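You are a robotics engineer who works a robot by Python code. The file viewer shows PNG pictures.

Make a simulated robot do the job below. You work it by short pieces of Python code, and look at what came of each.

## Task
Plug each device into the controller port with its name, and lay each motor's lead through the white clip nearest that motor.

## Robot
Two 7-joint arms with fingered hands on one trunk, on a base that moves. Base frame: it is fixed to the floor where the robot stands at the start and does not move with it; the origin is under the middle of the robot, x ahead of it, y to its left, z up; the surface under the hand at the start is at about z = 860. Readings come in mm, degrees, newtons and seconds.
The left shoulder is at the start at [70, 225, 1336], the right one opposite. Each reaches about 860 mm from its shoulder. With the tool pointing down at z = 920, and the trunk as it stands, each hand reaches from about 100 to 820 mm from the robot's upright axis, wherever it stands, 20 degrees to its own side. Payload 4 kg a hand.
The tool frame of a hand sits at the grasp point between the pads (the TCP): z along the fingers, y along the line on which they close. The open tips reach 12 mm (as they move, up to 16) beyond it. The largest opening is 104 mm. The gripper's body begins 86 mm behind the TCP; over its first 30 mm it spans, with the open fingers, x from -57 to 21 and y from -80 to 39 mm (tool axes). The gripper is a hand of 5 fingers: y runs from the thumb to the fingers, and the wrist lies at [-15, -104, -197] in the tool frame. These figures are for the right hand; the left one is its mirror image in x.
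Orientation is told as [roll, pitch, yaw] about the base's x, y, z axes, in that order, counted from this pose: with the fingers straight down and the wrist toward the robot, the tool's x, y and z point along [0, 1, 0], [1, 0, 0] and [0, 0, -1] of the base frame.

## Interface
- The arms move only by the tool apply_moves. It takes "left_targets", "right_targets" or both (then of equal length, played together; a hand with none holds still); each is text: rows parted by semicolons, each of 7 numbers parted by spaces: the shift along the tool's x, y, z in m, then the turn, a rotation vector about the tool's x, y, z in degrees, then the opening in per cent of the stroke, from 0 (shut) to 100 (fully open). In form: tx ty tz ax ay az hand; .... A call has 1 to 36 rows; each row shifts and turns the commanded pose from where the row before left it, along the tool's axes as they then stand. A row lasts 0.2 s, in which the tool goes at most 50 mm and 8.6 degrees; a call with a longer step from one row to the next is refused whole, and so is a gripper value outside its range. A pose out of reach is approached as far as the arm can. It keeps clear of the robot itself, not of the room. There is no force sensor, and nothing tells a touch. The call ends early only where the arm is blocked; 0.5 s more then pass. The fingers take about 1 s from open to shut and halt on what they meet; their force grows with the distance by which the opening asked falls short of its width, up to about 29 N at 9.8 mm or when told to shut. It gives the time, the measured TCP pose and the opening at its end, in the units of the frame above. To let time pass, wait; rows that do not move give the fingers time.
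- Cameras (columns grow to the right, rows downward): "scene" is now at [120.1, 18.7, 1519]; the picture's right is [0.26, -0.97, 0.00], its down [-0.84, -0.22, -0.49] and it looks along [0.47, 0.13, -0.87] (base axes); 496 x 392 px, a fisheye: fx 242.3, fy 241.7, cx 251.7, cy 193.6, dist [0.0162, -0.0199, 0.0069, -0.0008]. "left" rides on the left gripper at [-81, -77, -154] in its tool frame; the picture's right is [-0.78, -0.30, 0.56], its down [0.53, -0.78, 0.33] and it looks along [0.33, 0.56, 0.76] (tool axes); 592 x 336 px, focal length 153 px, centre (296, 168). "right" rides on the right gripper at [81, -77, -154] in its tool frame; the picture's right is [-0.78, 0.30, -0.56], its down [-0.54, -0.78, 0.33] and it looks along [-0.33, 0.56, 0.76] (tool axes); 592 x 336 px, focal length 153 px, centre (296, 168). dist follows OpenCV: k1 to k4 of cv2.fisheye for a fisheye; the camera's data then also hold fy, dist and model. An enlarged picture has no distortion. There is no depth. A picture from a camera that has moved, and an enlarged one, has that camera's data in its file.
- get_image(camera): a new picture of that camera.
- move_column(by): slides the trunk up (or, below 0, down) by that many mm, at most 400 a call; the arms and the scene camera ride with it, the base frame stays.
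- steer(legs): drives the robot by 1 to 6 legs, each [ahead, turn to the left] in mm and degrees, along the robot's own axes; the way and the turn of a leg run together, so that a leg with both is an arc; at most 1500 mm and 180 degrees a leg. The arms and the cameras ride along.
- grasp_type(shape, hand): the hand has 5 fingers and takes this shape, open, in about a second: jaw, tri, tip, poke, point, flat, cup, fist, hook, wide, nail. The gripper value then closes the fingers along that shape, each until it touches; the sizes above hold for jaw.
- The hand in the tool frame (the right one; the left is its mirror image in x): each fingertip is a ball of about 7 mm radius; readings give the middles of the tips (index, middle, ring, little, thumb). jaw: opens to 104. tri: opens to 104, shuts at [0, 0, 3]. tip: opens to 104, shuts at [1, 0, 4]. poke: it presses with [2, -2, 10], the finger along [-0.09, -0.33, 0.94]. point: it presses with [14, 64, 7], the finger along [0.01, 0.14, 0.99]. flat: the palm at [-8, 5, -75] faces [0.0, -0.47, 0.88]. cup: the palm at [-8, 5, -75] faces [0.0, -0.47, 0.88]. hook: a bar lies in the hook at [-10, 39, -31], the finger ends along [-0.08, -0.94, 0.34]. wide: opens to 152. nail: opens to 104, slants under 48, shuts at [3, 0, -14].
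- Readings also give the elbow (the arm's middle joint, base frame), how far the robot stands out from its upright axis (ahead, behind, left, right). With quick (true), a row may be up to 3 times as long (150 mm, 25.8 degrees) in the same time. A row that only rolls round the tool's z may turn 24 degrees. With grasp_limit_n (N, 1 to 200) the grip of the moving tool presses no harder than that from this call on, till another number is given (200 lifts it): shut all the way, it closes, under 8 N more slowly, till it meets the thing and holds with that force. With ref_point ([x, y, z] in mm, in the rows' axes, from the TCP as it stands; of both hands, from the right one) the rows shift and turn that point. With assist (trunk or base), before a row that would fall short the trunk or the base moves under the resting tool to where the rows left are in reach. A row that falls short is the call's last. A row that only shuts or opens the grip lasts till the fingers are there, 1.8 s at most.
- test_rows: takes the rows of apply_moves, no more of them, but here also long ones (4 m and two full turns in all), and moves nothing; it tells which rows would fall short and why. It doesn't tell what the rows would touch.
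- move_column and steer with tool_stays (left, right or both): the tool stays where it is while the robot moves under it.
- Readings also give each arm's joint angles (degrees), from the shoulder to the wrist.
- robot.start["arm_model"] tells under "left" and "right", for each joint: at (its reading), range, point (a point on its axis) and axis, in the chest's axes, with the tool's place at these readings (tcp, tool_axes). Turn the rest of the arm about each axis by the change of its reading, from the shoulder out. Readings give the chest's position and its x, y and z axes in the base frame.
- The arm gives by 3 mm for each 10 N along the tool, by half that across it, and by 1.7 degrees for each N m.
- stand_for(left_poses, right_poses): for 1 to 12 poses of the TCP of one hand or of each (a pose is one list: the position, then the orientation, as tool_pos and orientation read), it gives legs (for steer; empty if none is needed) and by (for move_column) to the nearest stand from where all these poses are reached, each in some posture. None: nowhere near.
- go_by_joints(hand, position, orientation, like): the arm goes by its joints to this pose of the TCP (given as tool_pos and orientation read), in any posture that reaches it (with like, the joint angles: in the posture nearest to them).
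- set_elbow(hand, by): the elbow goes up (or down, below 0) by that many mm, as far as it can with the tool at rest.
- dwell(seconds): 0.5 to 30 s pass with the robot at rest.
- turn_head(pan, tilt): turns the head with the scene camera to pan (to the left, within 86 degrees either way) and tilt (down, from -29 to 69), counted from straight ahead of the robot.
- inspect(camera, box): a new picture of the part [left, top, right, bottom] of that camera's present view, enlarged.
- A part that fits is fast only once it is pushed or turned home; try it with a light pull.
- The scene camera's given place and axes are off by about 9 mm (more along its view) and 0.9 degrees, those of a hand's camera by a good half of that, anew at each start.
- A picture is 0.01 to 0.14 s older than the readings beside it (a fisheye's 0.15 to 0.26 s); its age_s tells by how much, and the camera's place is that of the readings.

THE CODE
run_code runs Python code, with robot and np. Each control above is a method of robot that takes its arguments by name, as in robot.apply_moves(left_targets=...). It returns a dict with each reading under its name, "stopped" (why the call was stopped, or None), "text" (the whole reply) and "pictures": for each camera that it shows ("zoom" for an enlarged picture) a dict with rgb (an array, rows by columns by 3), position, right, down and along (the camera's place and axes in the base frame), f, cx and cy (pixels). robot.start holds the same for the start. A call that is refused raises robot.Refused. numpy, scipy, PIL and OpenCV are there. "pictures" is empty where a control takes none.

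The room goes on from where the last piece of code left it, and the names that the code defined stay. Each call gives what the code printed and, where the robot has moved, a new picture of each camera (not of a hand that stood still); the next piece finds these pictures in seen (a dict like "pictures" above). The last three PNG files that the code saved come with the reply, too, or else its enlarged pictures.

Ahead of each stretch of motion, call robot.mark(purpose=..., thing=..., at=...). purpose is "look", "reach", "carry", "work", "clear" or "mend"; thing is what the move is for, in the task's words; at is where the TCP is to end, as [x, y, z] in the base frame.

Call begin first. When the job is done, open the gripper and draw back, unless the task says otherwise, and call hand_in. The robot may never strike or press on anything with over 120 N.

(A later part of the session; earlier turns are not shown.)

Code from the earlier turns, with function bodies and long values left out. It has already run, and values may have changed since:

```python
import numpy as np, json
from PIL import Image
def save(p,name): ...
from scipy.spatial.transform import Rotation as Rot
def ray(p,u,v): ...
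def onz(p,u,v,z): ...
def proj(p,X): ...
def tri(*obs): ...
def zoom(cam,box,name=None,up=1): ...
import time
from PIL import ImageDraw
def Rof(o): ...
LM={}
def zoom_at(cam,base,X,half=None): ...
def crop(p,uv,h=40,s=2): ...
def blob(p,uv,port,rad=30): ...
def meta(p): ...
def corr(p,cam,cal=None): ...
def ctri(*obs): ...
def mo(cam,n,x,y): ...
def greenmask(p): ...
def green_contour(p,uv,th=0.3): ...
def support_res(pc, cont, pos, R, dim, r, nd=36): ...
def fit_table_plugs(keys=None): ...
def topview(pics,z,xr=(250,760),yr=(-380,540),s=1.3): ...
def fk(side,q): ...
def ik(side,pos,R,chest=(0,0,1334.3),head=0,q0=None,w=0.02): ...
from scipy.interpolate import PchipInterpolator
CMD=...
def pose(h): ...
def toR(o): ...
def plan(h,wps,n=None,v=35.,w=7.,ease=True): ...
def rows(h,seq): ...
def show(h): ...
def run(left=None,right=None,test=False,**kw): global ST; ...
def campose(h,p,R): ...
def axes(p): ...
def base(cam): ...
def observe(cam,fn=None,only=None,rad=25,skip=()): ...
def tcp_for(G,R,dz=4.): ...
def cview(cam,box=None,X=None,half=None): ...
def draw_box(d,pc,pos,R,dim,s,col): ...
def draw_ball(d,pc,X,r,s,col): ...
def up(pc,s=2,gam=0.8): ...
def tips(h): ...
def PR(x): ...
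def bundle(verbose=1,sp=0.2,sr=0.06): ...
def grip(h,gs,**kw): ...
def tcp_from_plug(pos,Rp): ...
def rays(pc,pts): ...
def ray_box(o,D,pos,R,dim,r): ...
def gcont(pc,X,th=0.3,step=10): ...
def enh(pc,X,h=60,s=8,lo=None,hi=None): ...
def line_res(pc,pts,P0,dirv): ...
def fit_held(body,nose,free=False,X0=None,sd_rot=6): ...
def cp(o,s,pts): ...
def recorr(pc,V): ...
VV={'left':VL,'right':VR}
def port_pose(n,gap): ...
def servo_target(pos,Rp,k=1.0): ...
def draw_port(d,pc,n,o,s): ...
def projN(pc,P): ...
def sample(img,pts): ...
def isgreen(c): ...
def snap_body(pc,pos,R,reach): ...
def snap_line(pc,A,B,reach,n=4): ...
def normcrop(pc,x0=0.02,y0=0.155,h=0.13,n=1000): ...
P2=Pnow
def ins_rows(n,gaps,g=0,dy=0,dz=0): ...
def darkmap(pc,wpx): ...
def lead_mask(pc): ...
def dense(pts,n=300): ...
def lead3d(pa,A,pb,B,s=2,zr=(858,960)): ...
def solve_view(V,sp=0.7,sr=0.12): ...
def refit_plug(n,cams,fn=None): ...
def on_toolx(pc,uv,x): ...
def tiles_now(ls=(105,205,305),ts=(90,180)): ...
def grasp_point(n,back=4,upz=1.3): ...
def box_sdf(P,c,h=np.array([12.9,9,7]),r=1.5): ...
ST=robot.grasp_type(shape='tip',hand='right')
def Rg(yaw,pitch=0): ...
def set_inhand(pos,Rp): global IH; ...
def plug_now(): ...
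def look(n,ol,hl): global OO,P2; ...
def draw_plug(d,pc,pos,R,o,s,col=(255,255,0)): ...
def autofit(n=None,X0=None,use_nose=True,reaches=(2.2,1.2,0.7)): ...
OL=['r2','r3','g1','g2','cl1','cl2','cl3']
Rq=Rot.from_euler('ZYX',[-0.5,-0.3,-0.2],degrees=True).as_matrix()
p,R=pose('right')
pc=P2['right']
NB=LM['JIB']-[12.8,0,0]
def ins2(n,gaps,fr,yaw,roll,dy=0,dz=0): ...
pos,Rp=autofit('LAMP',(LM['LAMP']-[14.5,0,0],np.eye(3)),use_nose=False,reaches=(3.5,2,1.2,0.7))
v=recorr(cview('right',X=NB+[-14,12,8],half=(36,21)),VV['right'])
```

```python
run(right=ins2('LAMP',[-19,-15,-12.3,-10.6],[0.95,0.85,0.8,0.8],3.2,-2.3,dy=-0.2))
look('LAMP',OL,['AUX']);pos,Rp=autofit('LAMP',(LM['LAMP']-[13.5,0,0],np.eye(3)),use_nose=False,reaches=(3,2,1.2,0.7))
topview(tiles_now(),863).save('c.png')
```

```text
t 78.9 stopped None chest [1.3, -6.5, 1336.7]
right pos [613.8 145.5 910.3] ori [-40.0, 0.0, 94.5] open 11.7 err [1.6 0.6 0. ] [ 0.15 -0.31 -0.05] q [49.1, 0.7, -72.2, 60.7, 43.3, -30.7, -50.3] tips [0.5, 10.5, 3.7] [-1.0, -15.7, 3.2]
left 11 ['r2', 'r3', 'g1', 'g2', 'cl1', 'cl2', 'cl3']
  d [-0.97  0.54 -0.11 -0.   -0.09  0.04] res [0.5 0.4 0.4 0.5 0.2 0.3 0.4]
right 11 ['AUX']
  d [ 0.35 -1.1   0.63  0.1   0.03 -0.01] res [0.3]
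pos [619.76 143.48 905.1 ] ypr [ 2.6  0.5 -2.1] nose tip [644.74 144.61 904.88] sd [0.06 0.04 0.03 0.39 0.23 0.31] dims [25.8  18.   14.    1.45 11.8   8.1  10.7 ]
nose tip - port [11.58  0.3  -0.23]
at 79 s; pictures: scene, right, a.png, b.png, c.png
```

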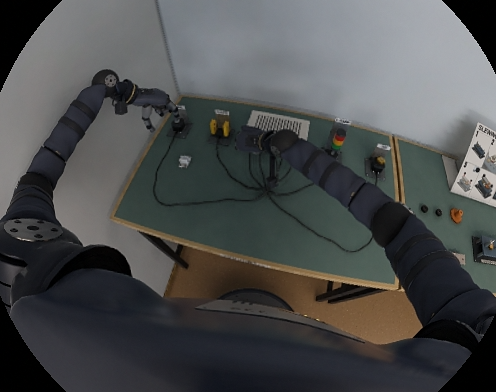

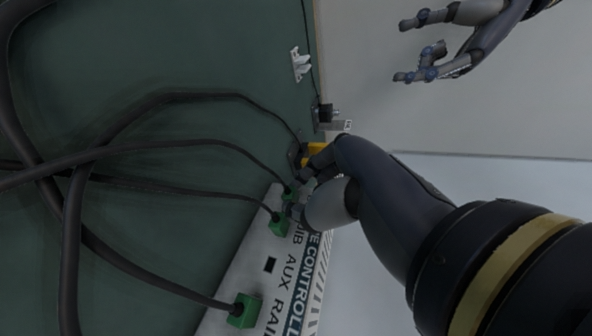

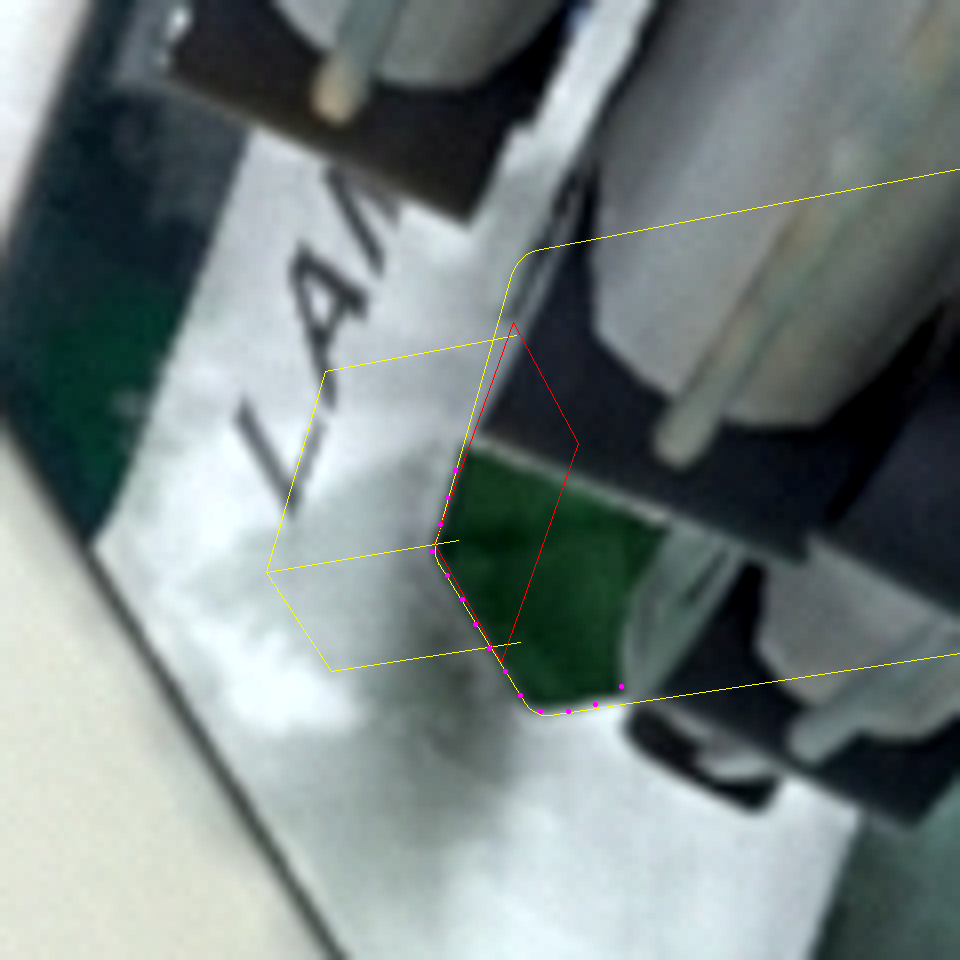

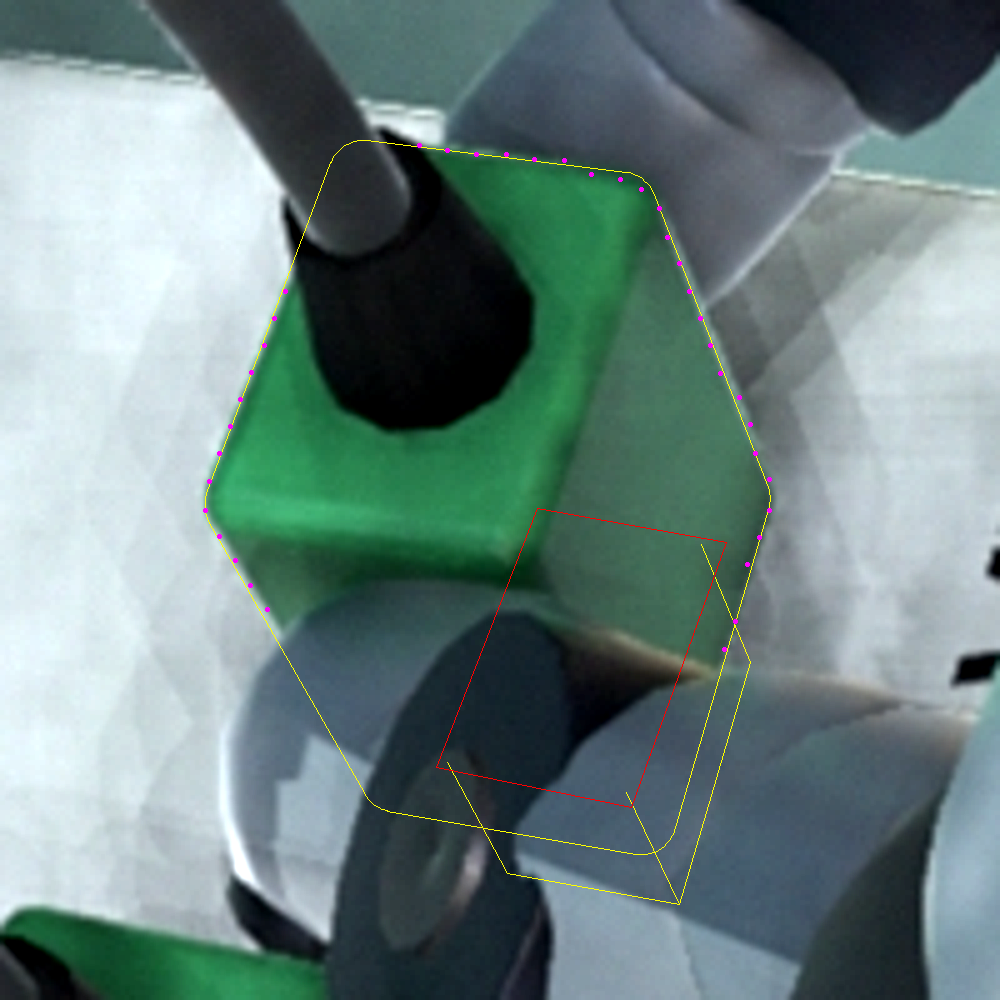

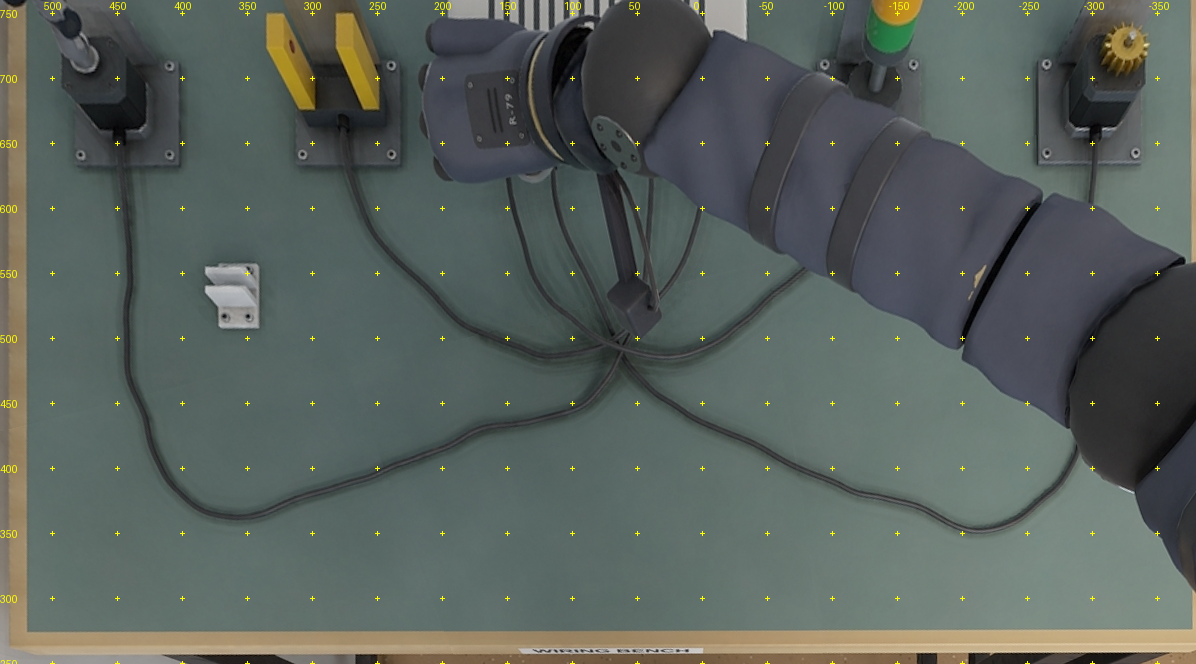

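```python
USED=['JIB','RAIL','GATE','LAMP']
CL=np.array([(LM['cl2'][0]+LM['cl3'][0])/2,(LM['cl1'][1]+LM['cl2'][1])/2,LM['cl1'][2]])
CR=np.array([(LM['cr1'][0]+LM['cr2'][0])/2+(LM['cl3'][0]-LM['cl2'][0])/2,(LM['cr1'][1]+LM['cr2'][1])/2,LM['cr1'][2]]);print(CL,CR)
K1=recorr(cview('right',X=CL+[0,0,8]),VV['right']);K2=recorr(cview('left',X=CL+[0,0,8]),VV['left'])
im,o1,s=enh(K1,CL+[0,0,8],120,4);im.save('a.png');im,o2,s=enh(K2,CL+[0,0,8],120,4);im.save('b.png');print(o1,o2)
```

```text
[533.05158439 357.05520897 866.06955381] [ 534.17587987 -213.01415255  866.09104299]
[174  53] [181  46]
at 79 s; pictures: a.png, b.png
```

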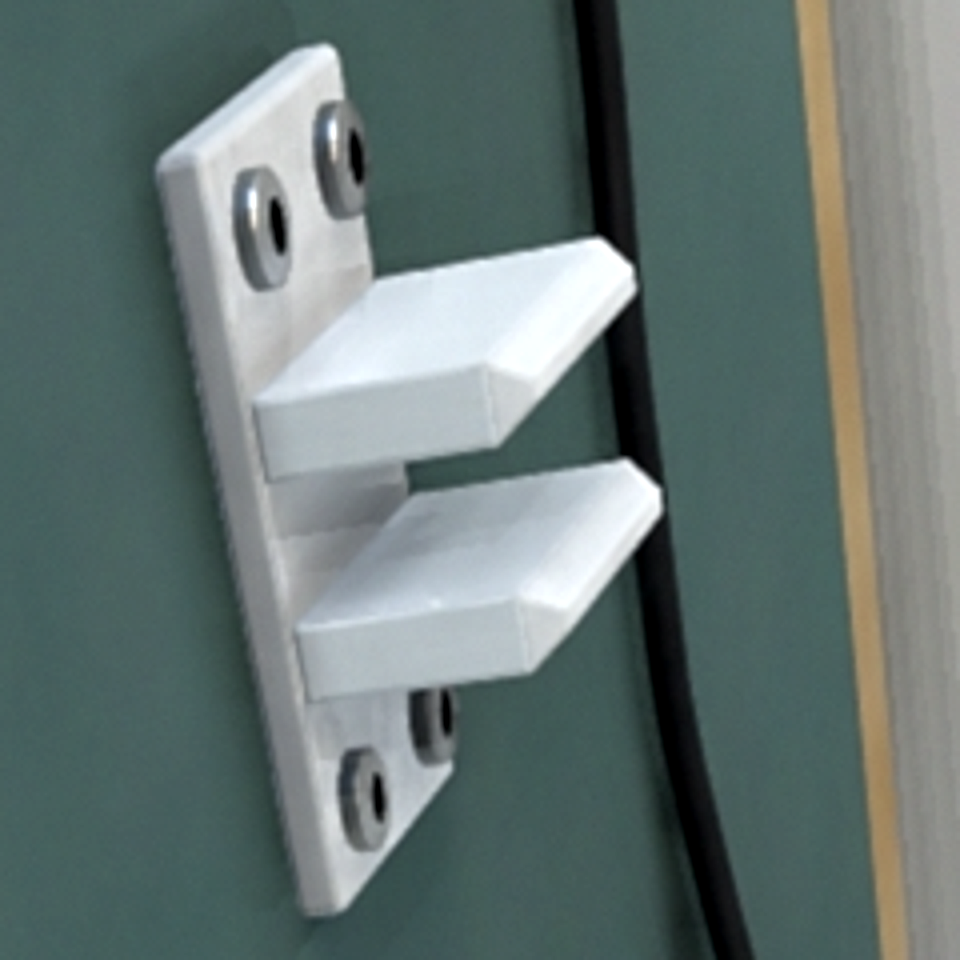

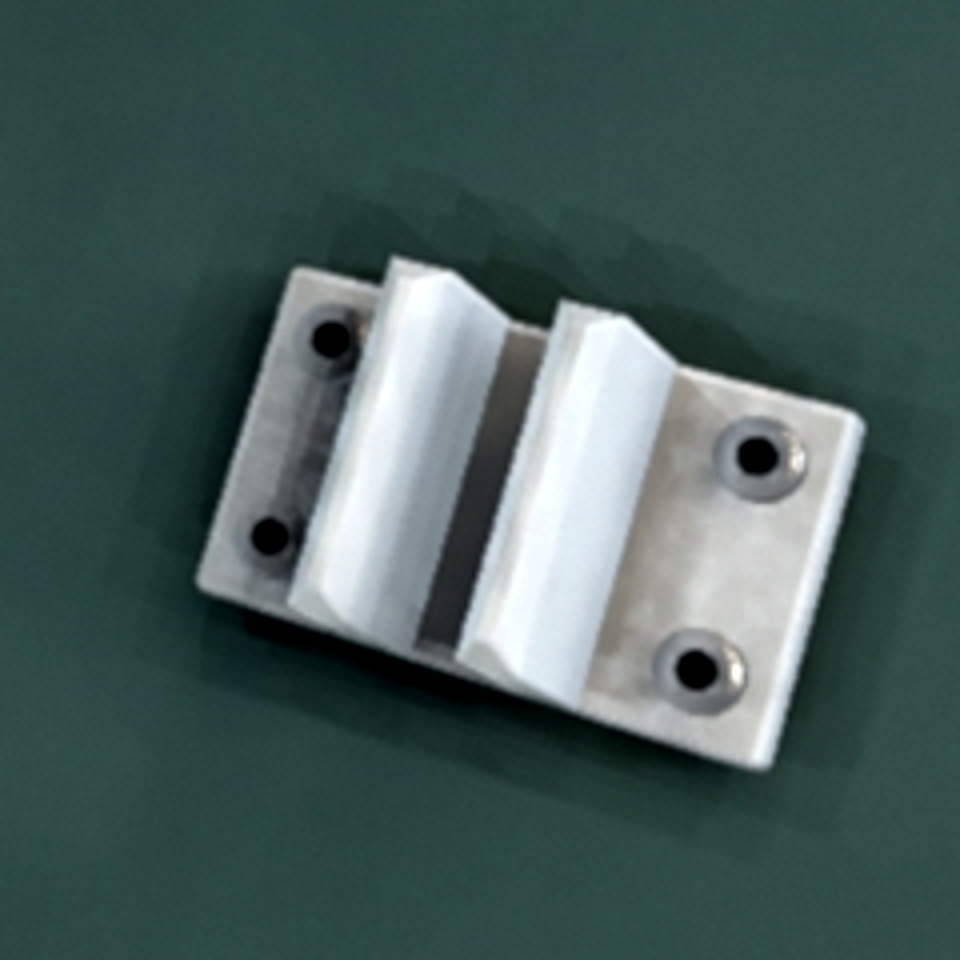

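```python
for u,v in [(255,403),(272,480),(485,365),(498,445),(535,388),(297,632),(308,700),(520,600),(532,670),(565,610),(165,175),(200,160)]:
    o,d=ray(K1,*(o1+np.array([u,v])/4));print((u,v),(o+d*((CL[1]-15)-o[1])/d[1]-[CL[0],CL[1],0]).round(1))
W1=cview('scene',box=[140,115,220,215]);W2=cview('left',box=[300,170,500,290]);W3=cview('right',box=[270,0,350,130])
up(W1)[0].save('a.png');up(W2)[0].save('b.png');up(W3)[0].save('c.png')
```

```text
(255, 403) [-10.2 -15.  863.6]
(272, 480) [ -5.5 -15.  863.9]
(485, 365) [-10.1 -15.  880.6]
(498, 445) [ -5.4 -15.  880.7]
(535, 388) [ -8.3 -15.  883.9]
(297, 632) [  4.  -15.  863.6]
(308, 700) [  8.4 -15.  863.5]
(520, 600) [  4.  -15.  880.7]
(532, 670) [  8.5 -15.  880.8]
(565, 610) [  5.  -15.  883.8]
(165, 175) [-23.8 -15.  860.2]
(200, 160) [-24.2 -15.  862.9]
at 79 s; pictures: a.png, b.png, c.png
```

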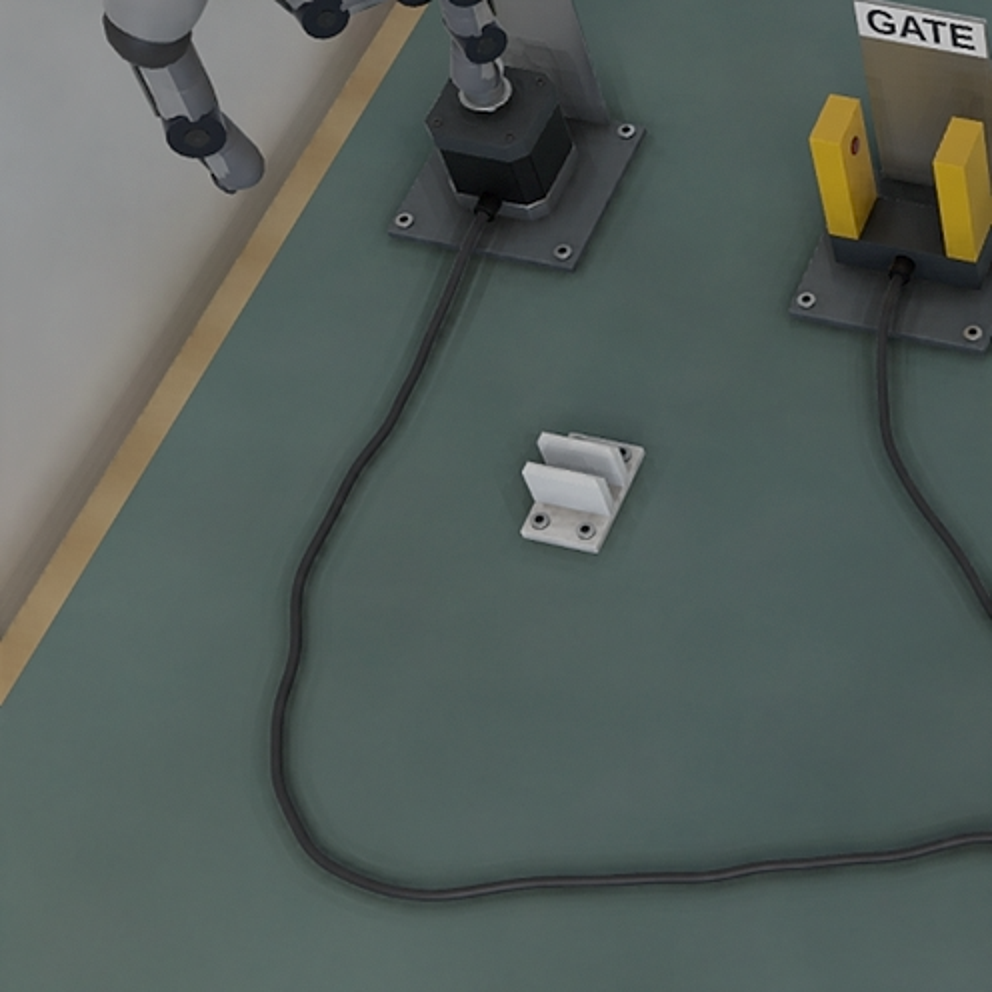

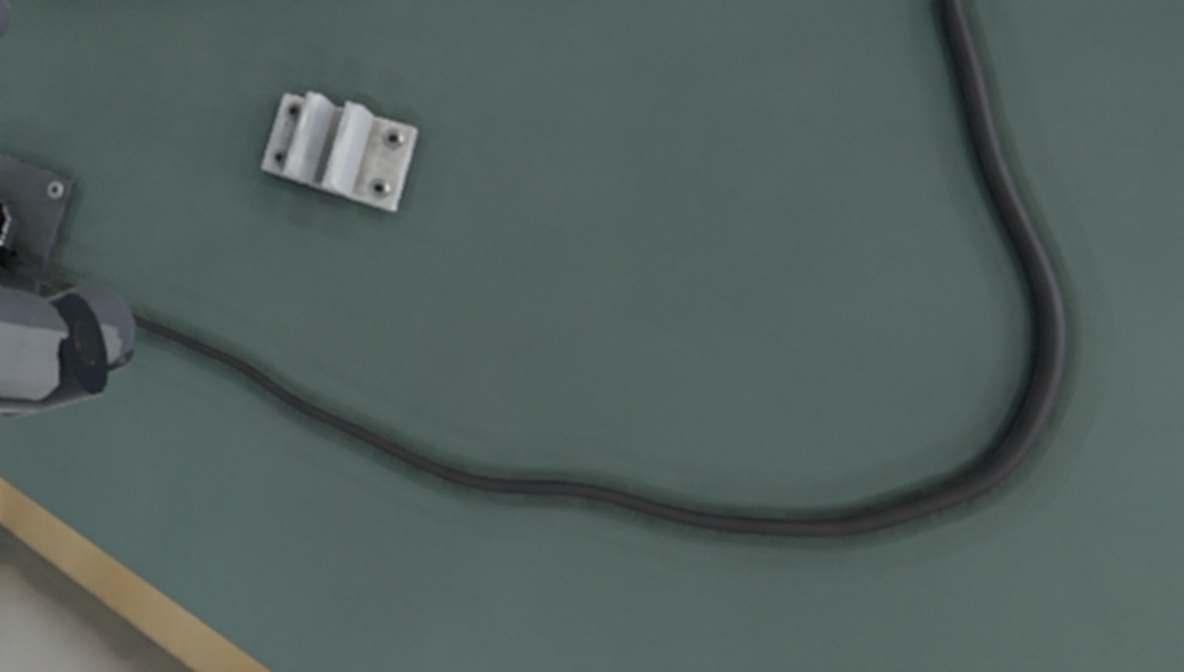

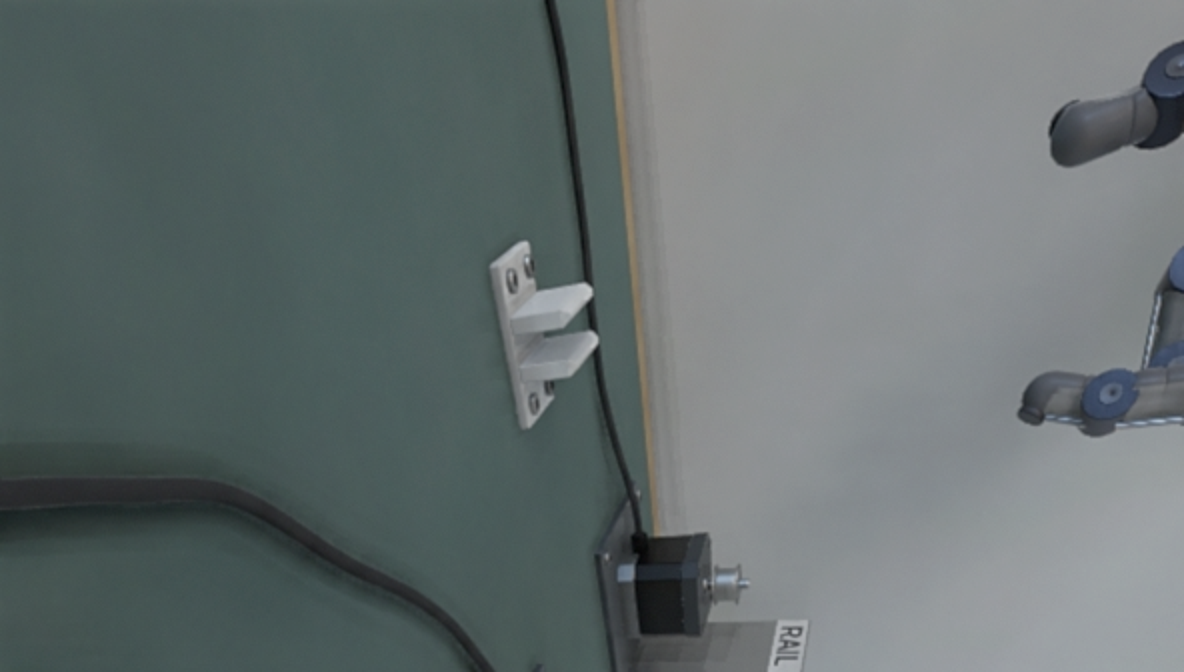

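```python
from scipy.optimize import minimize
A=[(480,222),(450,290),(425,350),(388,425),(350,482),(320,535),(299,585),(294,645),(281,705),(277,760),(292,820),(325,865),(380,890),(440,895),(520,884),(620,879),(710,876),(800,863),(900,856),(985,837)]
zs=[874,869,865]+[862.3]*17
RL=np.array([onz(W1,u/2,v/2,z) for (u,v),z in zip(A,zs)])
sarc=np.concatenate([[0],np.cumsum(np.linalg.norm(np.diff(RL,axis=0),axis=1))]);print(np.c_[RL,sarc].round(1))
full=np.vstack([[RL[0]+[14,0,0]],RL,[[445,110,864],[465,80,872],[495,62,885],[540,47,897],[580,38,904],[596,37,905]]])
def resamp(P,h):
    c=np.concatenate([[0],np.cumsum(np.linalg.norm(np.diff(P,axis=0),axis=1))]);n=int(round(c[-1]/h))
    return PchipInterpolator(c,P)(np.linspace(0,c[-1],n+1)),c[-1]/n
X0_,h_=resamp(full,14.)
def sim(X,h,gi,path,B=2.5e5,mu=0.6):
    X=X.copy();N=len(X);ks=400.;kc=8.;Nf=np.where(X[:,2]<863.5,h,0.)
    for (P,ang) in path:
        d=np.array([np.cos(np.radians(ang)),np.sin(np.radians(ang)),0]);Xp=X.copy()
        X[gi]=P-d*h/2;X[gi+1]=P+d*h/2
        free=np.ones(N,bool);free[[0,1,N-2,N-1,gi,gi+1]]=False
        def f(x):
            Y=X.copy();Y[free]=x.reshape(-1,3);G=np.zeros_like(Y)
            e=np.diff(Y,axis=0);l=np.linalg.norm(e,axis=1);E=0.5*ks*((l-h)**2).sum();g=ks*((l-h)/l)[:,None]*e;G[1:]+=g;G[:-1]-=g
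            c=Y[2:]-2*Y[1:-1]+Y[:-2];E+=0.5*B/h**3*(c**2).sum();g=B/h**3*c;G[2:]+=g;G[:-2]+=g;G[1:-1]-=2*g
            E+=h*(Y[:,2]-860).sum();G[:,2]+=h
            pen=np.maximum(862.8-Y[:,2],0);E+=0.5*kc*h*(pen**2).sum()/4;G[:,2]-=kc*h*pen/4
            u=Y[:,:2]-Xp[:,:2];n=np.sqrt((u**2).sum(1)+0.02);E+=(mu*Nf*n).sum();G[:,:2]+=(mu*Nf/n)[:,None]*u
            return E,G[free].ravel()
        s=minimize(f,X[free].ravel(),jac=True,method='L-BFGS-B',options=dict(maxiter=500));X[free]=s.x.reshape(-1,3)
        Nf=kc*h*np.maximum(862.8-X[:,2],0)/4
    return X
def mkpath(gi,wps,n=22):
    P0=(X0_[gi]+X0_[gi+1])/2;d=X0_[gi+1]-X0_[gi];a0=np.degrees(np.arctan2(d[1],d[0]))%360
    W=np.array([[*P0,a0]]+wps,float);c=np.concatenate([[0],np.cumsum(np.linalg.norm(np.diff(W[:,:3],axis=0),axis=1)+5)])
    return [(w[:3],w[3]) for w in PchipInterpolator(c,W)(np.linspace(0,c[-1],n+1)[1:])]
im=Image.new('RGB',(1100,800),(255,255,255));d=ImageDraw.Draw(im);tp=lambda P:((540-P[1])*2,(690-P[0])*2)
d.line([tp(p) for p in X0_],fill=(0,0,0))
for dx in (-4.7,4.7): d.line([tp(CL+[dx,15,0]),tp(CL+[dx,-15,0])],fill=(0,0,0),width=2)
t0=time.time()
for gi,via,col in [(12,[520,370,900,255],(255,0,0)),(15,[515,345,903,255],(0,150,0)),(15,[500,410,900,240],(0,0,255)),(17,[515,345,903,255],(200,0,200))]:
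    P0=(X0_[gi]+X0_[gi+1])/2
    X=sim(X0_,h_,gi,mkpath(gi,[[P0[0]+3,P0[1]-5,885,200],via,[538,390,896,280]]))
    d.line([tp(p) for p in X],fill=col);print(gi,P0.round(0),X[gi+1:gi+7].round(0).tolist())
print(time.time()-t0);im.save('a.png')
```

```text
[[638.7 441.  874.    0. ]
 [607.  441.3 869.   32.1]
 [579.5 440.9 865.   59.9]
 [544.1 441.  862.3  95.4]
 [515.8 443.4 862.3 123.8]
 [490.8 443.7 862.3 148.8]
 [468.5 441.3 862.3 171.2]
 [444.4 431.6 862.3 197.3]
 [420.3 424.9 862.3 222.3]
 [399.5 416.3 862.3 244.8]
 [379.2 400.7 862.3 270.4]
 [366.1 382.3 862.3 293. ]
 [362.1 360.3 862.3 315.3]
 [365.3 340.  862.3 335.9]
 [375.8 315.6 862.3 362.4]
 [385.9 283.8 862.3 395.8]
 [394.5 254.9 862.3 426. ]
 [406.6 227.2 862.3 456.2]
 [417.5 195.3 862.3 489.9]
 [431.6 169.6 862.3 519.2]]
12 [477. 443. 862.] [[539.0, 383.0, 896.0], [537.0, 370.0, 893.0], [530.0, 359.0, 887.0], [520.0, 351.0, 882.0], [509.0, 345.0, 876.0], [496.0, 341.0, 871.0]]
15 [437. 430. 862.] [[539.0, 383.0, 896.0], [537.0, 370.0, 893.0], [532.0, 358.0, 888.0], [524.0, 347.0, 883.0], [515.0, 338.0, 878.0], [504.0, 330.0, 873.0]]
15 [437. 430. 862.] [[539.0, 383.0, 896.0], [537.0, 370.0, 893.0], [532.0, 358.0, 888.0], [523.0, 348.0, 882.0], [513.0, 340.0, 877.0], [501.0, 334.0, 872.0]]
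17 [411. 421. 862.] [[539.0, 383.0, 896.0], [538.0, 369.0, 893.0], [533.0, 357.0, 889.0], [526.0, 346.0, 883.0], [518.0, 335.0, 878.0], [508.0, 326.0, 874.0]]
6.094654083251953
at 79 s; pictures: a.png
```

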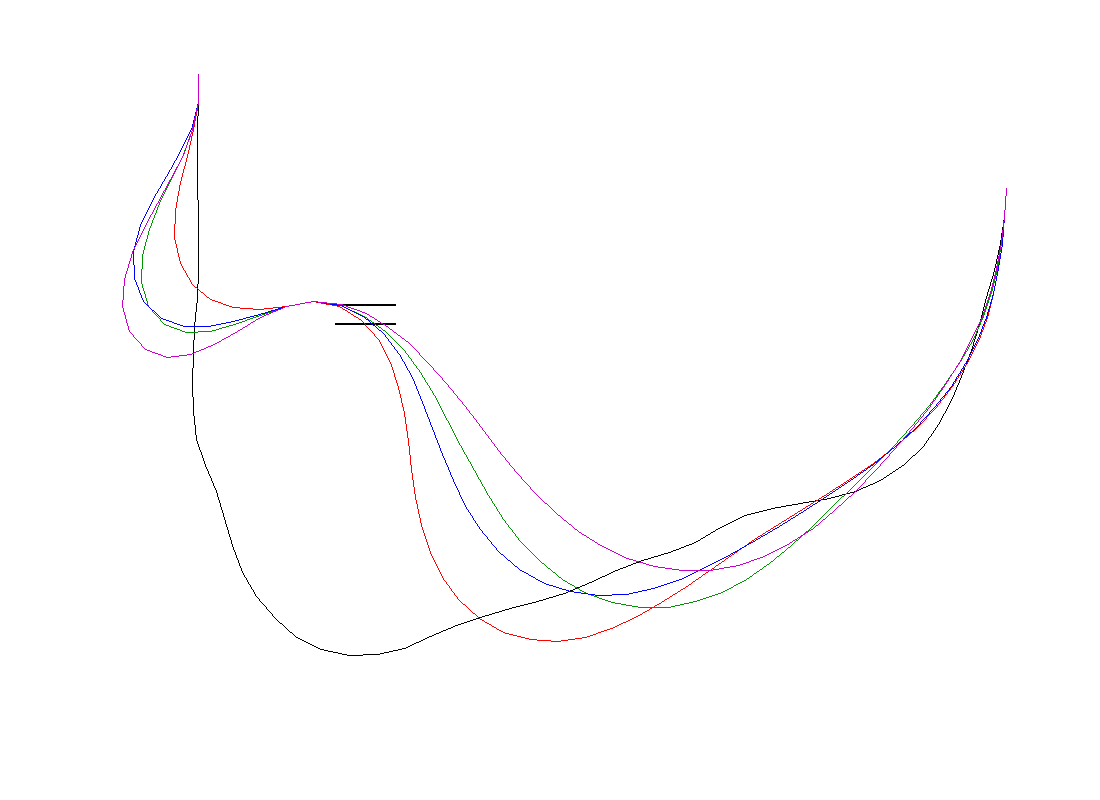

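```python
im=Image.new('RGB',(1100,800),(255,255,255));d=ImageDraw.Draw(im)
d.line([tp(p) for p in X0_],fill=(0,0,0))
for dx in (-4.7,4.7): d.line([tp(CL+[dx,15,0]),tp(CL+[dx,-15,0])],fill=(0,0,0),width=2)
def at_slot(X,gi,C=CL,sg_=1):
    Y=dense(X[max(gi-7,0):gi+8],200);o=np.argsort(Y[:,1]);out=[]
    for y in (15,0,-15):
        i=np.abs(Y[:,1]-(C[1]+y*sg_)).argmin();out.append((round(Y[i,0]-C[0],1),round(Y[i,2])))
    return [tuple(map(float,a)) for a in out]
for gi,col in [(13,(255,0,0)),(14,(0,150,0)),(15,(0,0,255)),(16,(200,0,200)),(17,(200,150,0))]:
    P0=(X0_[gi]+X0_[gi+1])/2
    for B,mu in ((2.5e5,0.6),(1.2e5,0.9),(5e5,0.4)):
        X=sim(X0_,h_,gi,mkpath(gi,[[P0[0]+3,P0[1]-5,885,200],[505,365,903,245],[533,325,895,270]]),B,mu)
        if B==2.5e5: d.line([tp(p) for p in X],fill=col)
        print(gi,P0.round(0),B,at_slot(X,gi))
im.save('a.png')
```

```text
13 [464. 440. 862.] 250000.0 [(9.2, 884.0), (4.0, 889.0), (0.9, 893.0)]
13 [464. 440. 862.] 120000.0 [(11.8, 877.0), (5.3, 886.0), (1.3, 892.0)]
13 [464. 440. 862.] 500000.0 [(8.8, 888.0), (3.9, 891.0), (0.9, 894.0)]
14 [451. 434. 862.] 250000.0 [(3.2, 881.0), (0.9, 888.0), (0.1, 893.0)]
14 [451. 434. 862.] 120000.0 [(3.6, 879.0), (1.2, 886.0), (0.2, 893.0)]
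14 [451. 434. 862.] 500000.0 [(3.0, 887.0), (0.8, 891.0), (0.1, 894.0)]
15 [437. 430. 862.] 250000.0 [(-1.8, 882.0), (-1.5, 888.0), (-0.6, 893.0)]
15 [437. 430. 862.] 120000.0 [(-0.7, 879.0), (-0.9, 887.0), (-0.4, 893.0)]
15 [437. 430. 862.] 500000.0 [(-1.5, 885.0), (-1.4, 890.0), (-0.5, 894.0)]
16 [424. 426. 862.] 250000.0 [(-5.1, 883.0), (-3.0, 889.0), (-0.9, 893.0)]
16 [424. 426. 862.] 120000.0 [(-3.6, 880.0), (-2.2, 887.0), (-0.7, 893.0)]
16 [424. 426. 862.] 500000.0 [(-4.9, 885.0), (-3.0, 890.0), (-0.9, 894.0)]
17 [411. 421. 862.] 250000.0 [(-7.3, 883.0), (-4.0, 889.0), (-1.2, 893.0)]
17 [411. 421. 862.] 120000.0 [(-6.8, 880.0), (-3.7, 887.0), (-1.1, 893.0)]
17 [411. 421. 862.] 500000.0 [(-7.5, 885.0), (-4.1, 890.0), (-1.2, 894.0)]
at 79 s; pictures: a.png
```

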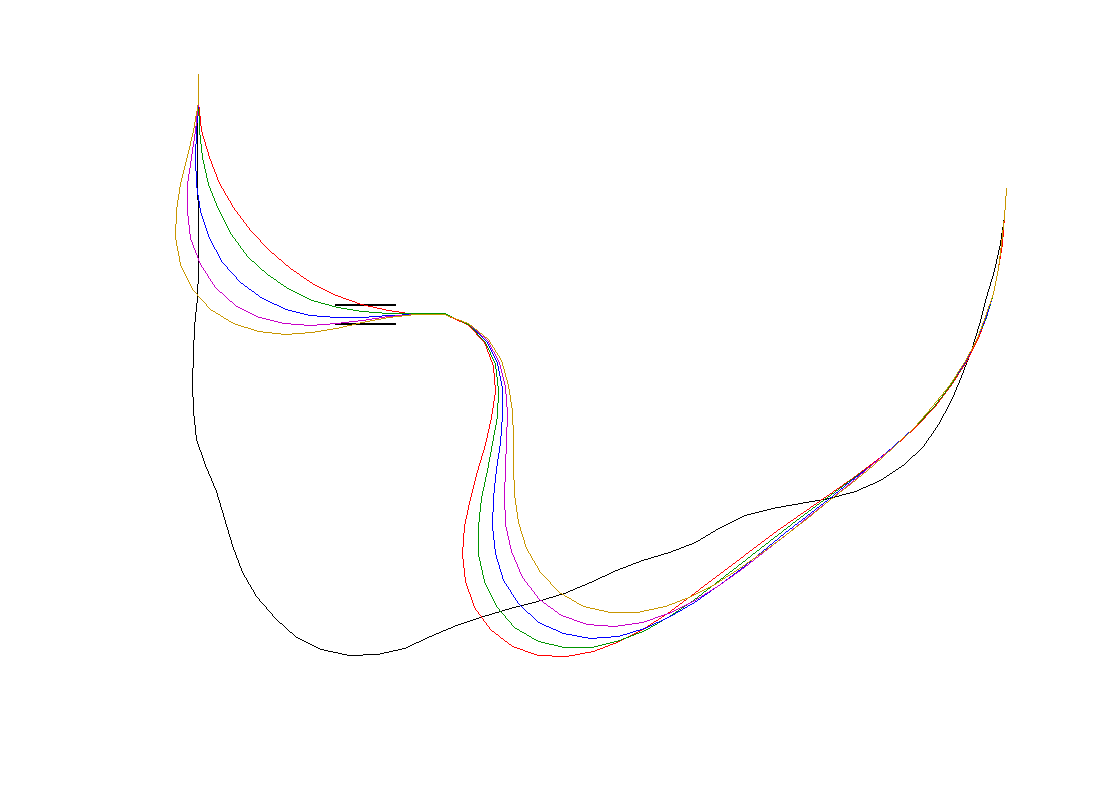

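```python
robot.mark(purpose='clear',thing='LAMP plug',at=[596,146,940])
p,R,_=CMD['right'];p=p+[1.5,1,0]
run(right=[(p,R,0),(p,R,19)])
run(right=plan('right',[(p+[-7,0.5,11],None,19),(p+[-17,0,29],None,19)],n=3,ease=False))
LT=12
def Rlead(h,ang):   # ang: heading of the lead, away from the motor
    return Rot.from_euler('z',ang-(270 if h=='left' else 90),degrees=True).as_matrix()@Rof([LT if h=='left' else -LT,0,0])
GL=np.array([434,428.6,866.5]);aL=195.5;R=Rlead('left',aL)
robot.mark(purpose='reach',thing='RAIL lead',at=[round(float(x)) for x in tcp_for(GL,R)])
L=plan('left',[(tcp_for(GL+[12,-3,75],R),R,30),(tcp_for(GL+[0,0,24],R),R,22)],n=12)
Rr=plan('right',[([600,90,1000],[-22,0,90],19),([612,-30,1040],[-3,0,86],19)],n=12)
run(L,Rr,test=True)
run(L,Rr)
pc=cview('left',X=GL,half=(110,64));im,d=up(pc)
for t in tips('left'): draw_ball(d,pc,t,7,2,(255,0,0))
d.line([tuple(a) for a in projN(pc,RL[4:12])*2],fill=(255,255,0));im.save('a.png');PH=pc
up(cview('scene',X=LM['AUX']-[30,0,0]))[0].save('b.png')
```

```text
t 80.5 stopped None chest [0.5, -5.6, 1336.3]
right pos [612.9 146.1 909.3] ori [-39.8, -0.1, 94.8] open 21.5 err [-0.8  0.2 -1. ] [ 0.24 -0.1   0.25] q [49.3, 0.3, -72.4, 60.0, 44.1, -30.5, -50.8] tips [0.8, 14.5, 3.9] [-1.3, -18.0, 2.2]
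t 82.2 stopped None chest [0.6, -5.6, 1336.2]
right pos [597.7 146.6 937.5] ori [-39.8, -0.1, 94.8] open 18.5 err [ 1.   0.7 -1.8] [ 0.24 -0.1   0.25] q [48.8, 2.8, -70.9, 69.3, 38.8, -36.6, -44.9] tips [0.6, 17.0, 3.9] [-0.4, -17.6, 2.5]
every row is in reach
left fingertips at the last pose, as now bent (base frame): [[444.0, 392.0, 890.0], [430.0, 432.0, 943.0], [444.0, 439.0, 953.0], [453.0, 443.0, 963.0], [423.0, 466.0, 891.0]]
right fingertips at the last pose, as now bent (base frame): [[613.0, -13.0, 1035.0], [617.0, -34.0, 1088.0], [634.0, -39.0, 1097.0], [644.0, -40.0, 1103.0], [611.0, -48.0, 1036.0]]
t 83.6 stopped stopped in row 3 (left hand): the arm was blocked; the commanded pose is now the measured one chest [1.9, -9.6, 1335.2]
time: 83.6
left_tool_pos: [536.8, 388.4, 1027.5]
left_orientation: [1.1, -0.3, -48.2]
left_opening: 32.0
left_shape: tip
left_fingertips: [[-0.9, 17.1, 1.7], [7.7, -4.1, -56.6], [24.5, -7.1, -62.6], [36.2, -6.0, -69.3], [-1.1, -17.5, 1.5]]
left_joint angles: [27.2, 60.3, -21.4, 87.1, 87.7, -67.9, -43.9]
left_elbow: [169.5, 505.5, 1190.8]
right_tool_pos: [598.5, 135.4, 947.0]
right_orientation: [-37.1, -0.2, 93.4]
right_opening: 18.5
right_shape: tip
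right_fingertips: [[0.6, 17.0, 3.9], [-7.5, -4.4, -48.5], [-24.8, -6.8, -56.1], [-36.1, -8.4, -61.7], [-0.4, -17.6, 2.5]]
right_joint angles: [49.9, 3.7, -70.0, 70.7, 41.2, -39.8, -43.9]
right_elbow: [328.1, -227.0, 1126.6]
left joints allow a turn about the tool's z of: [130.0, -190.0]
right joints allow a turn about the tool's z of: [40.0, -70.0]
trunk travel left (down, up): [-831.0, 109.0]
robot x, y, heading: [1.4, -2.6, -0.2]
stands out: [619.0, 270.0, 570.0, 310.0]
chest position: [1.9, -9.6, 1335.2]
chest axes: [[1.0, -0.0024, -0.0017], [0.0024, 1.0, 0.0077], [0.0016, -0.0077, 1.0]]
head pan, tilt: [14.8, 60.6]
stopped in row 3 (left hand): the arm was blocked; the commanded pose is now the measured one
left pos [ 536.8  388.4 1027.5] ori [1.1, -0.3, -48.2] open 32.0 err [103.6 -40.  133.1] [-5.54  9.5  26.19] q [27.2, 60.3, -21.4, 87.1, 87.7, -67.9, -43.9] tips [-0.9, 17.1, 1.7] [-1.1, -17.5, 1.5]
right pos [598.5 135.4 947. ] ori [-37.1, -0.2, 93.4] open 18.5 err [-13.5 165.4 -93. ] [  0.02 -34.12   7.12] q [49.9, 3.7, -70.0, 70.7, 41.2, -39.8, -43.9] tips [0.6, 17.0, 3.9] [-0.4, -17.6, 2.5]
at 84 s; pictures: scene, right, left, a.png, b.png
```

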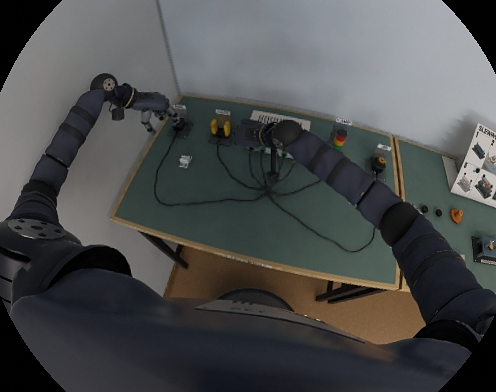

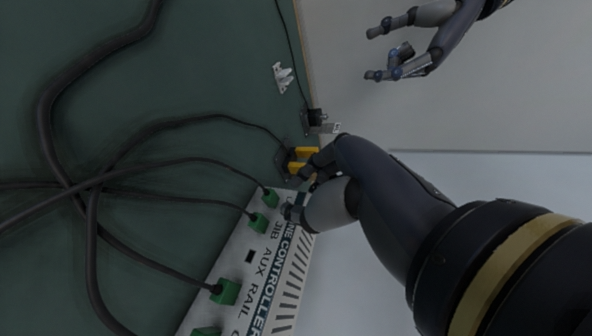

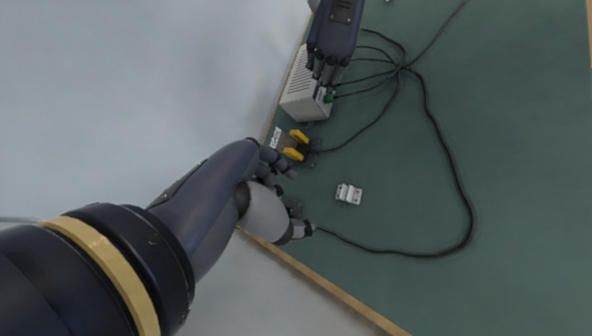

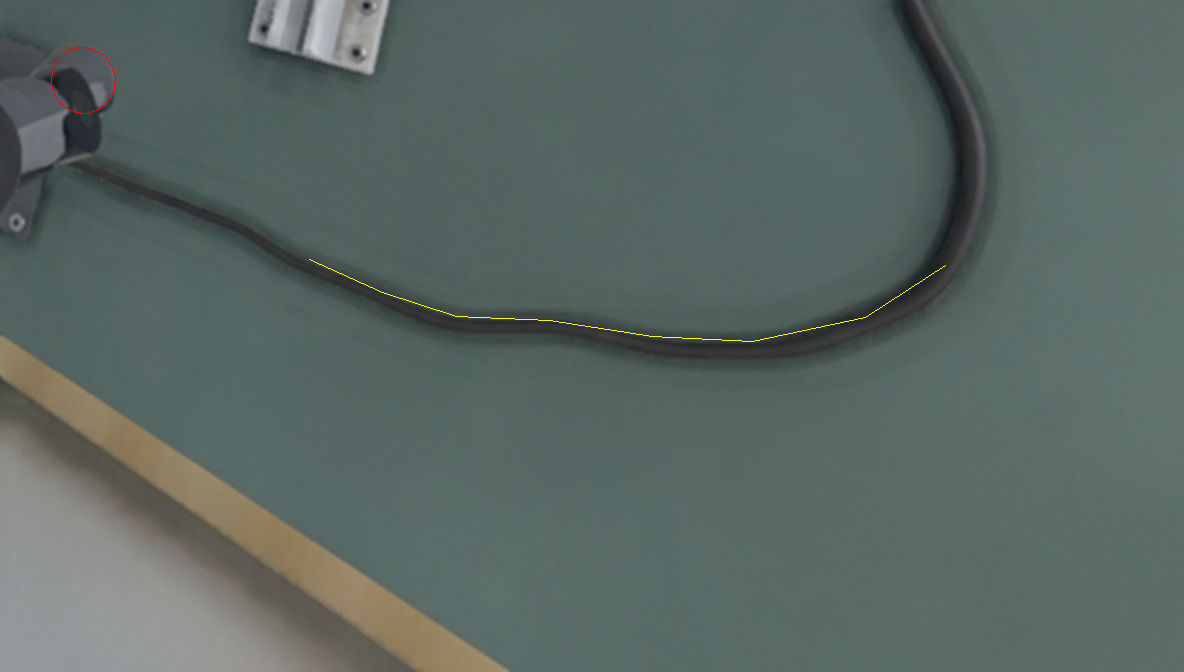

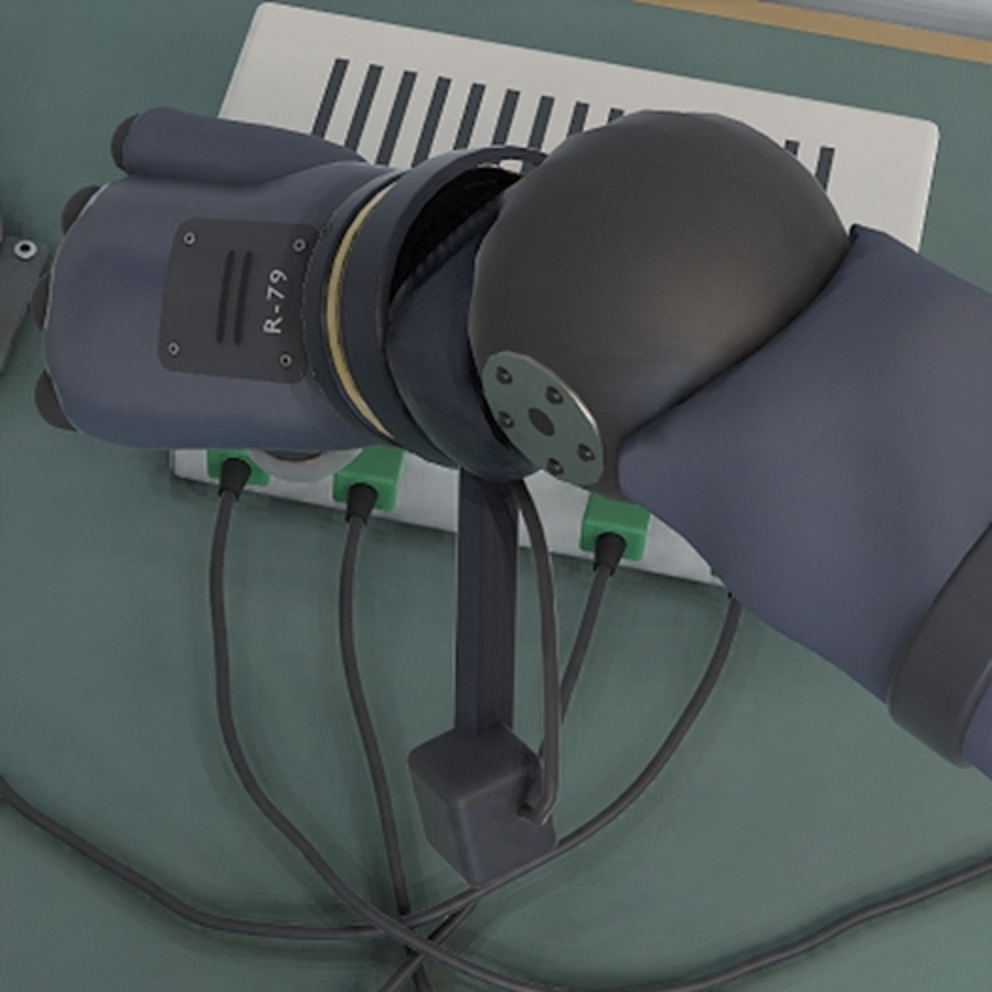

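```python
for h in ('left','right'):
    p,R=pose(h);CMD[h]=[p,R,CMD[h][2]]
CMD['left'][2]=30
print(ST['left_elbow'],ST['stands out'])
Q1=cview('scene',box=[130,0,210,110]);Q2=cview('right',box=[280,80,480,220]);Q3=cview('scene',box=[0,60,170,300])
up(Q1)[0].save('a.png');up(Q2)[0].save('b.png');up(Q3)[0].save('c.png')
```

```text
[169.5, 505.5, 1190.8] [619.0, 270.0, 570.0, 310.0]
at 84 s; pictures: a.png, b.png, c.png
```

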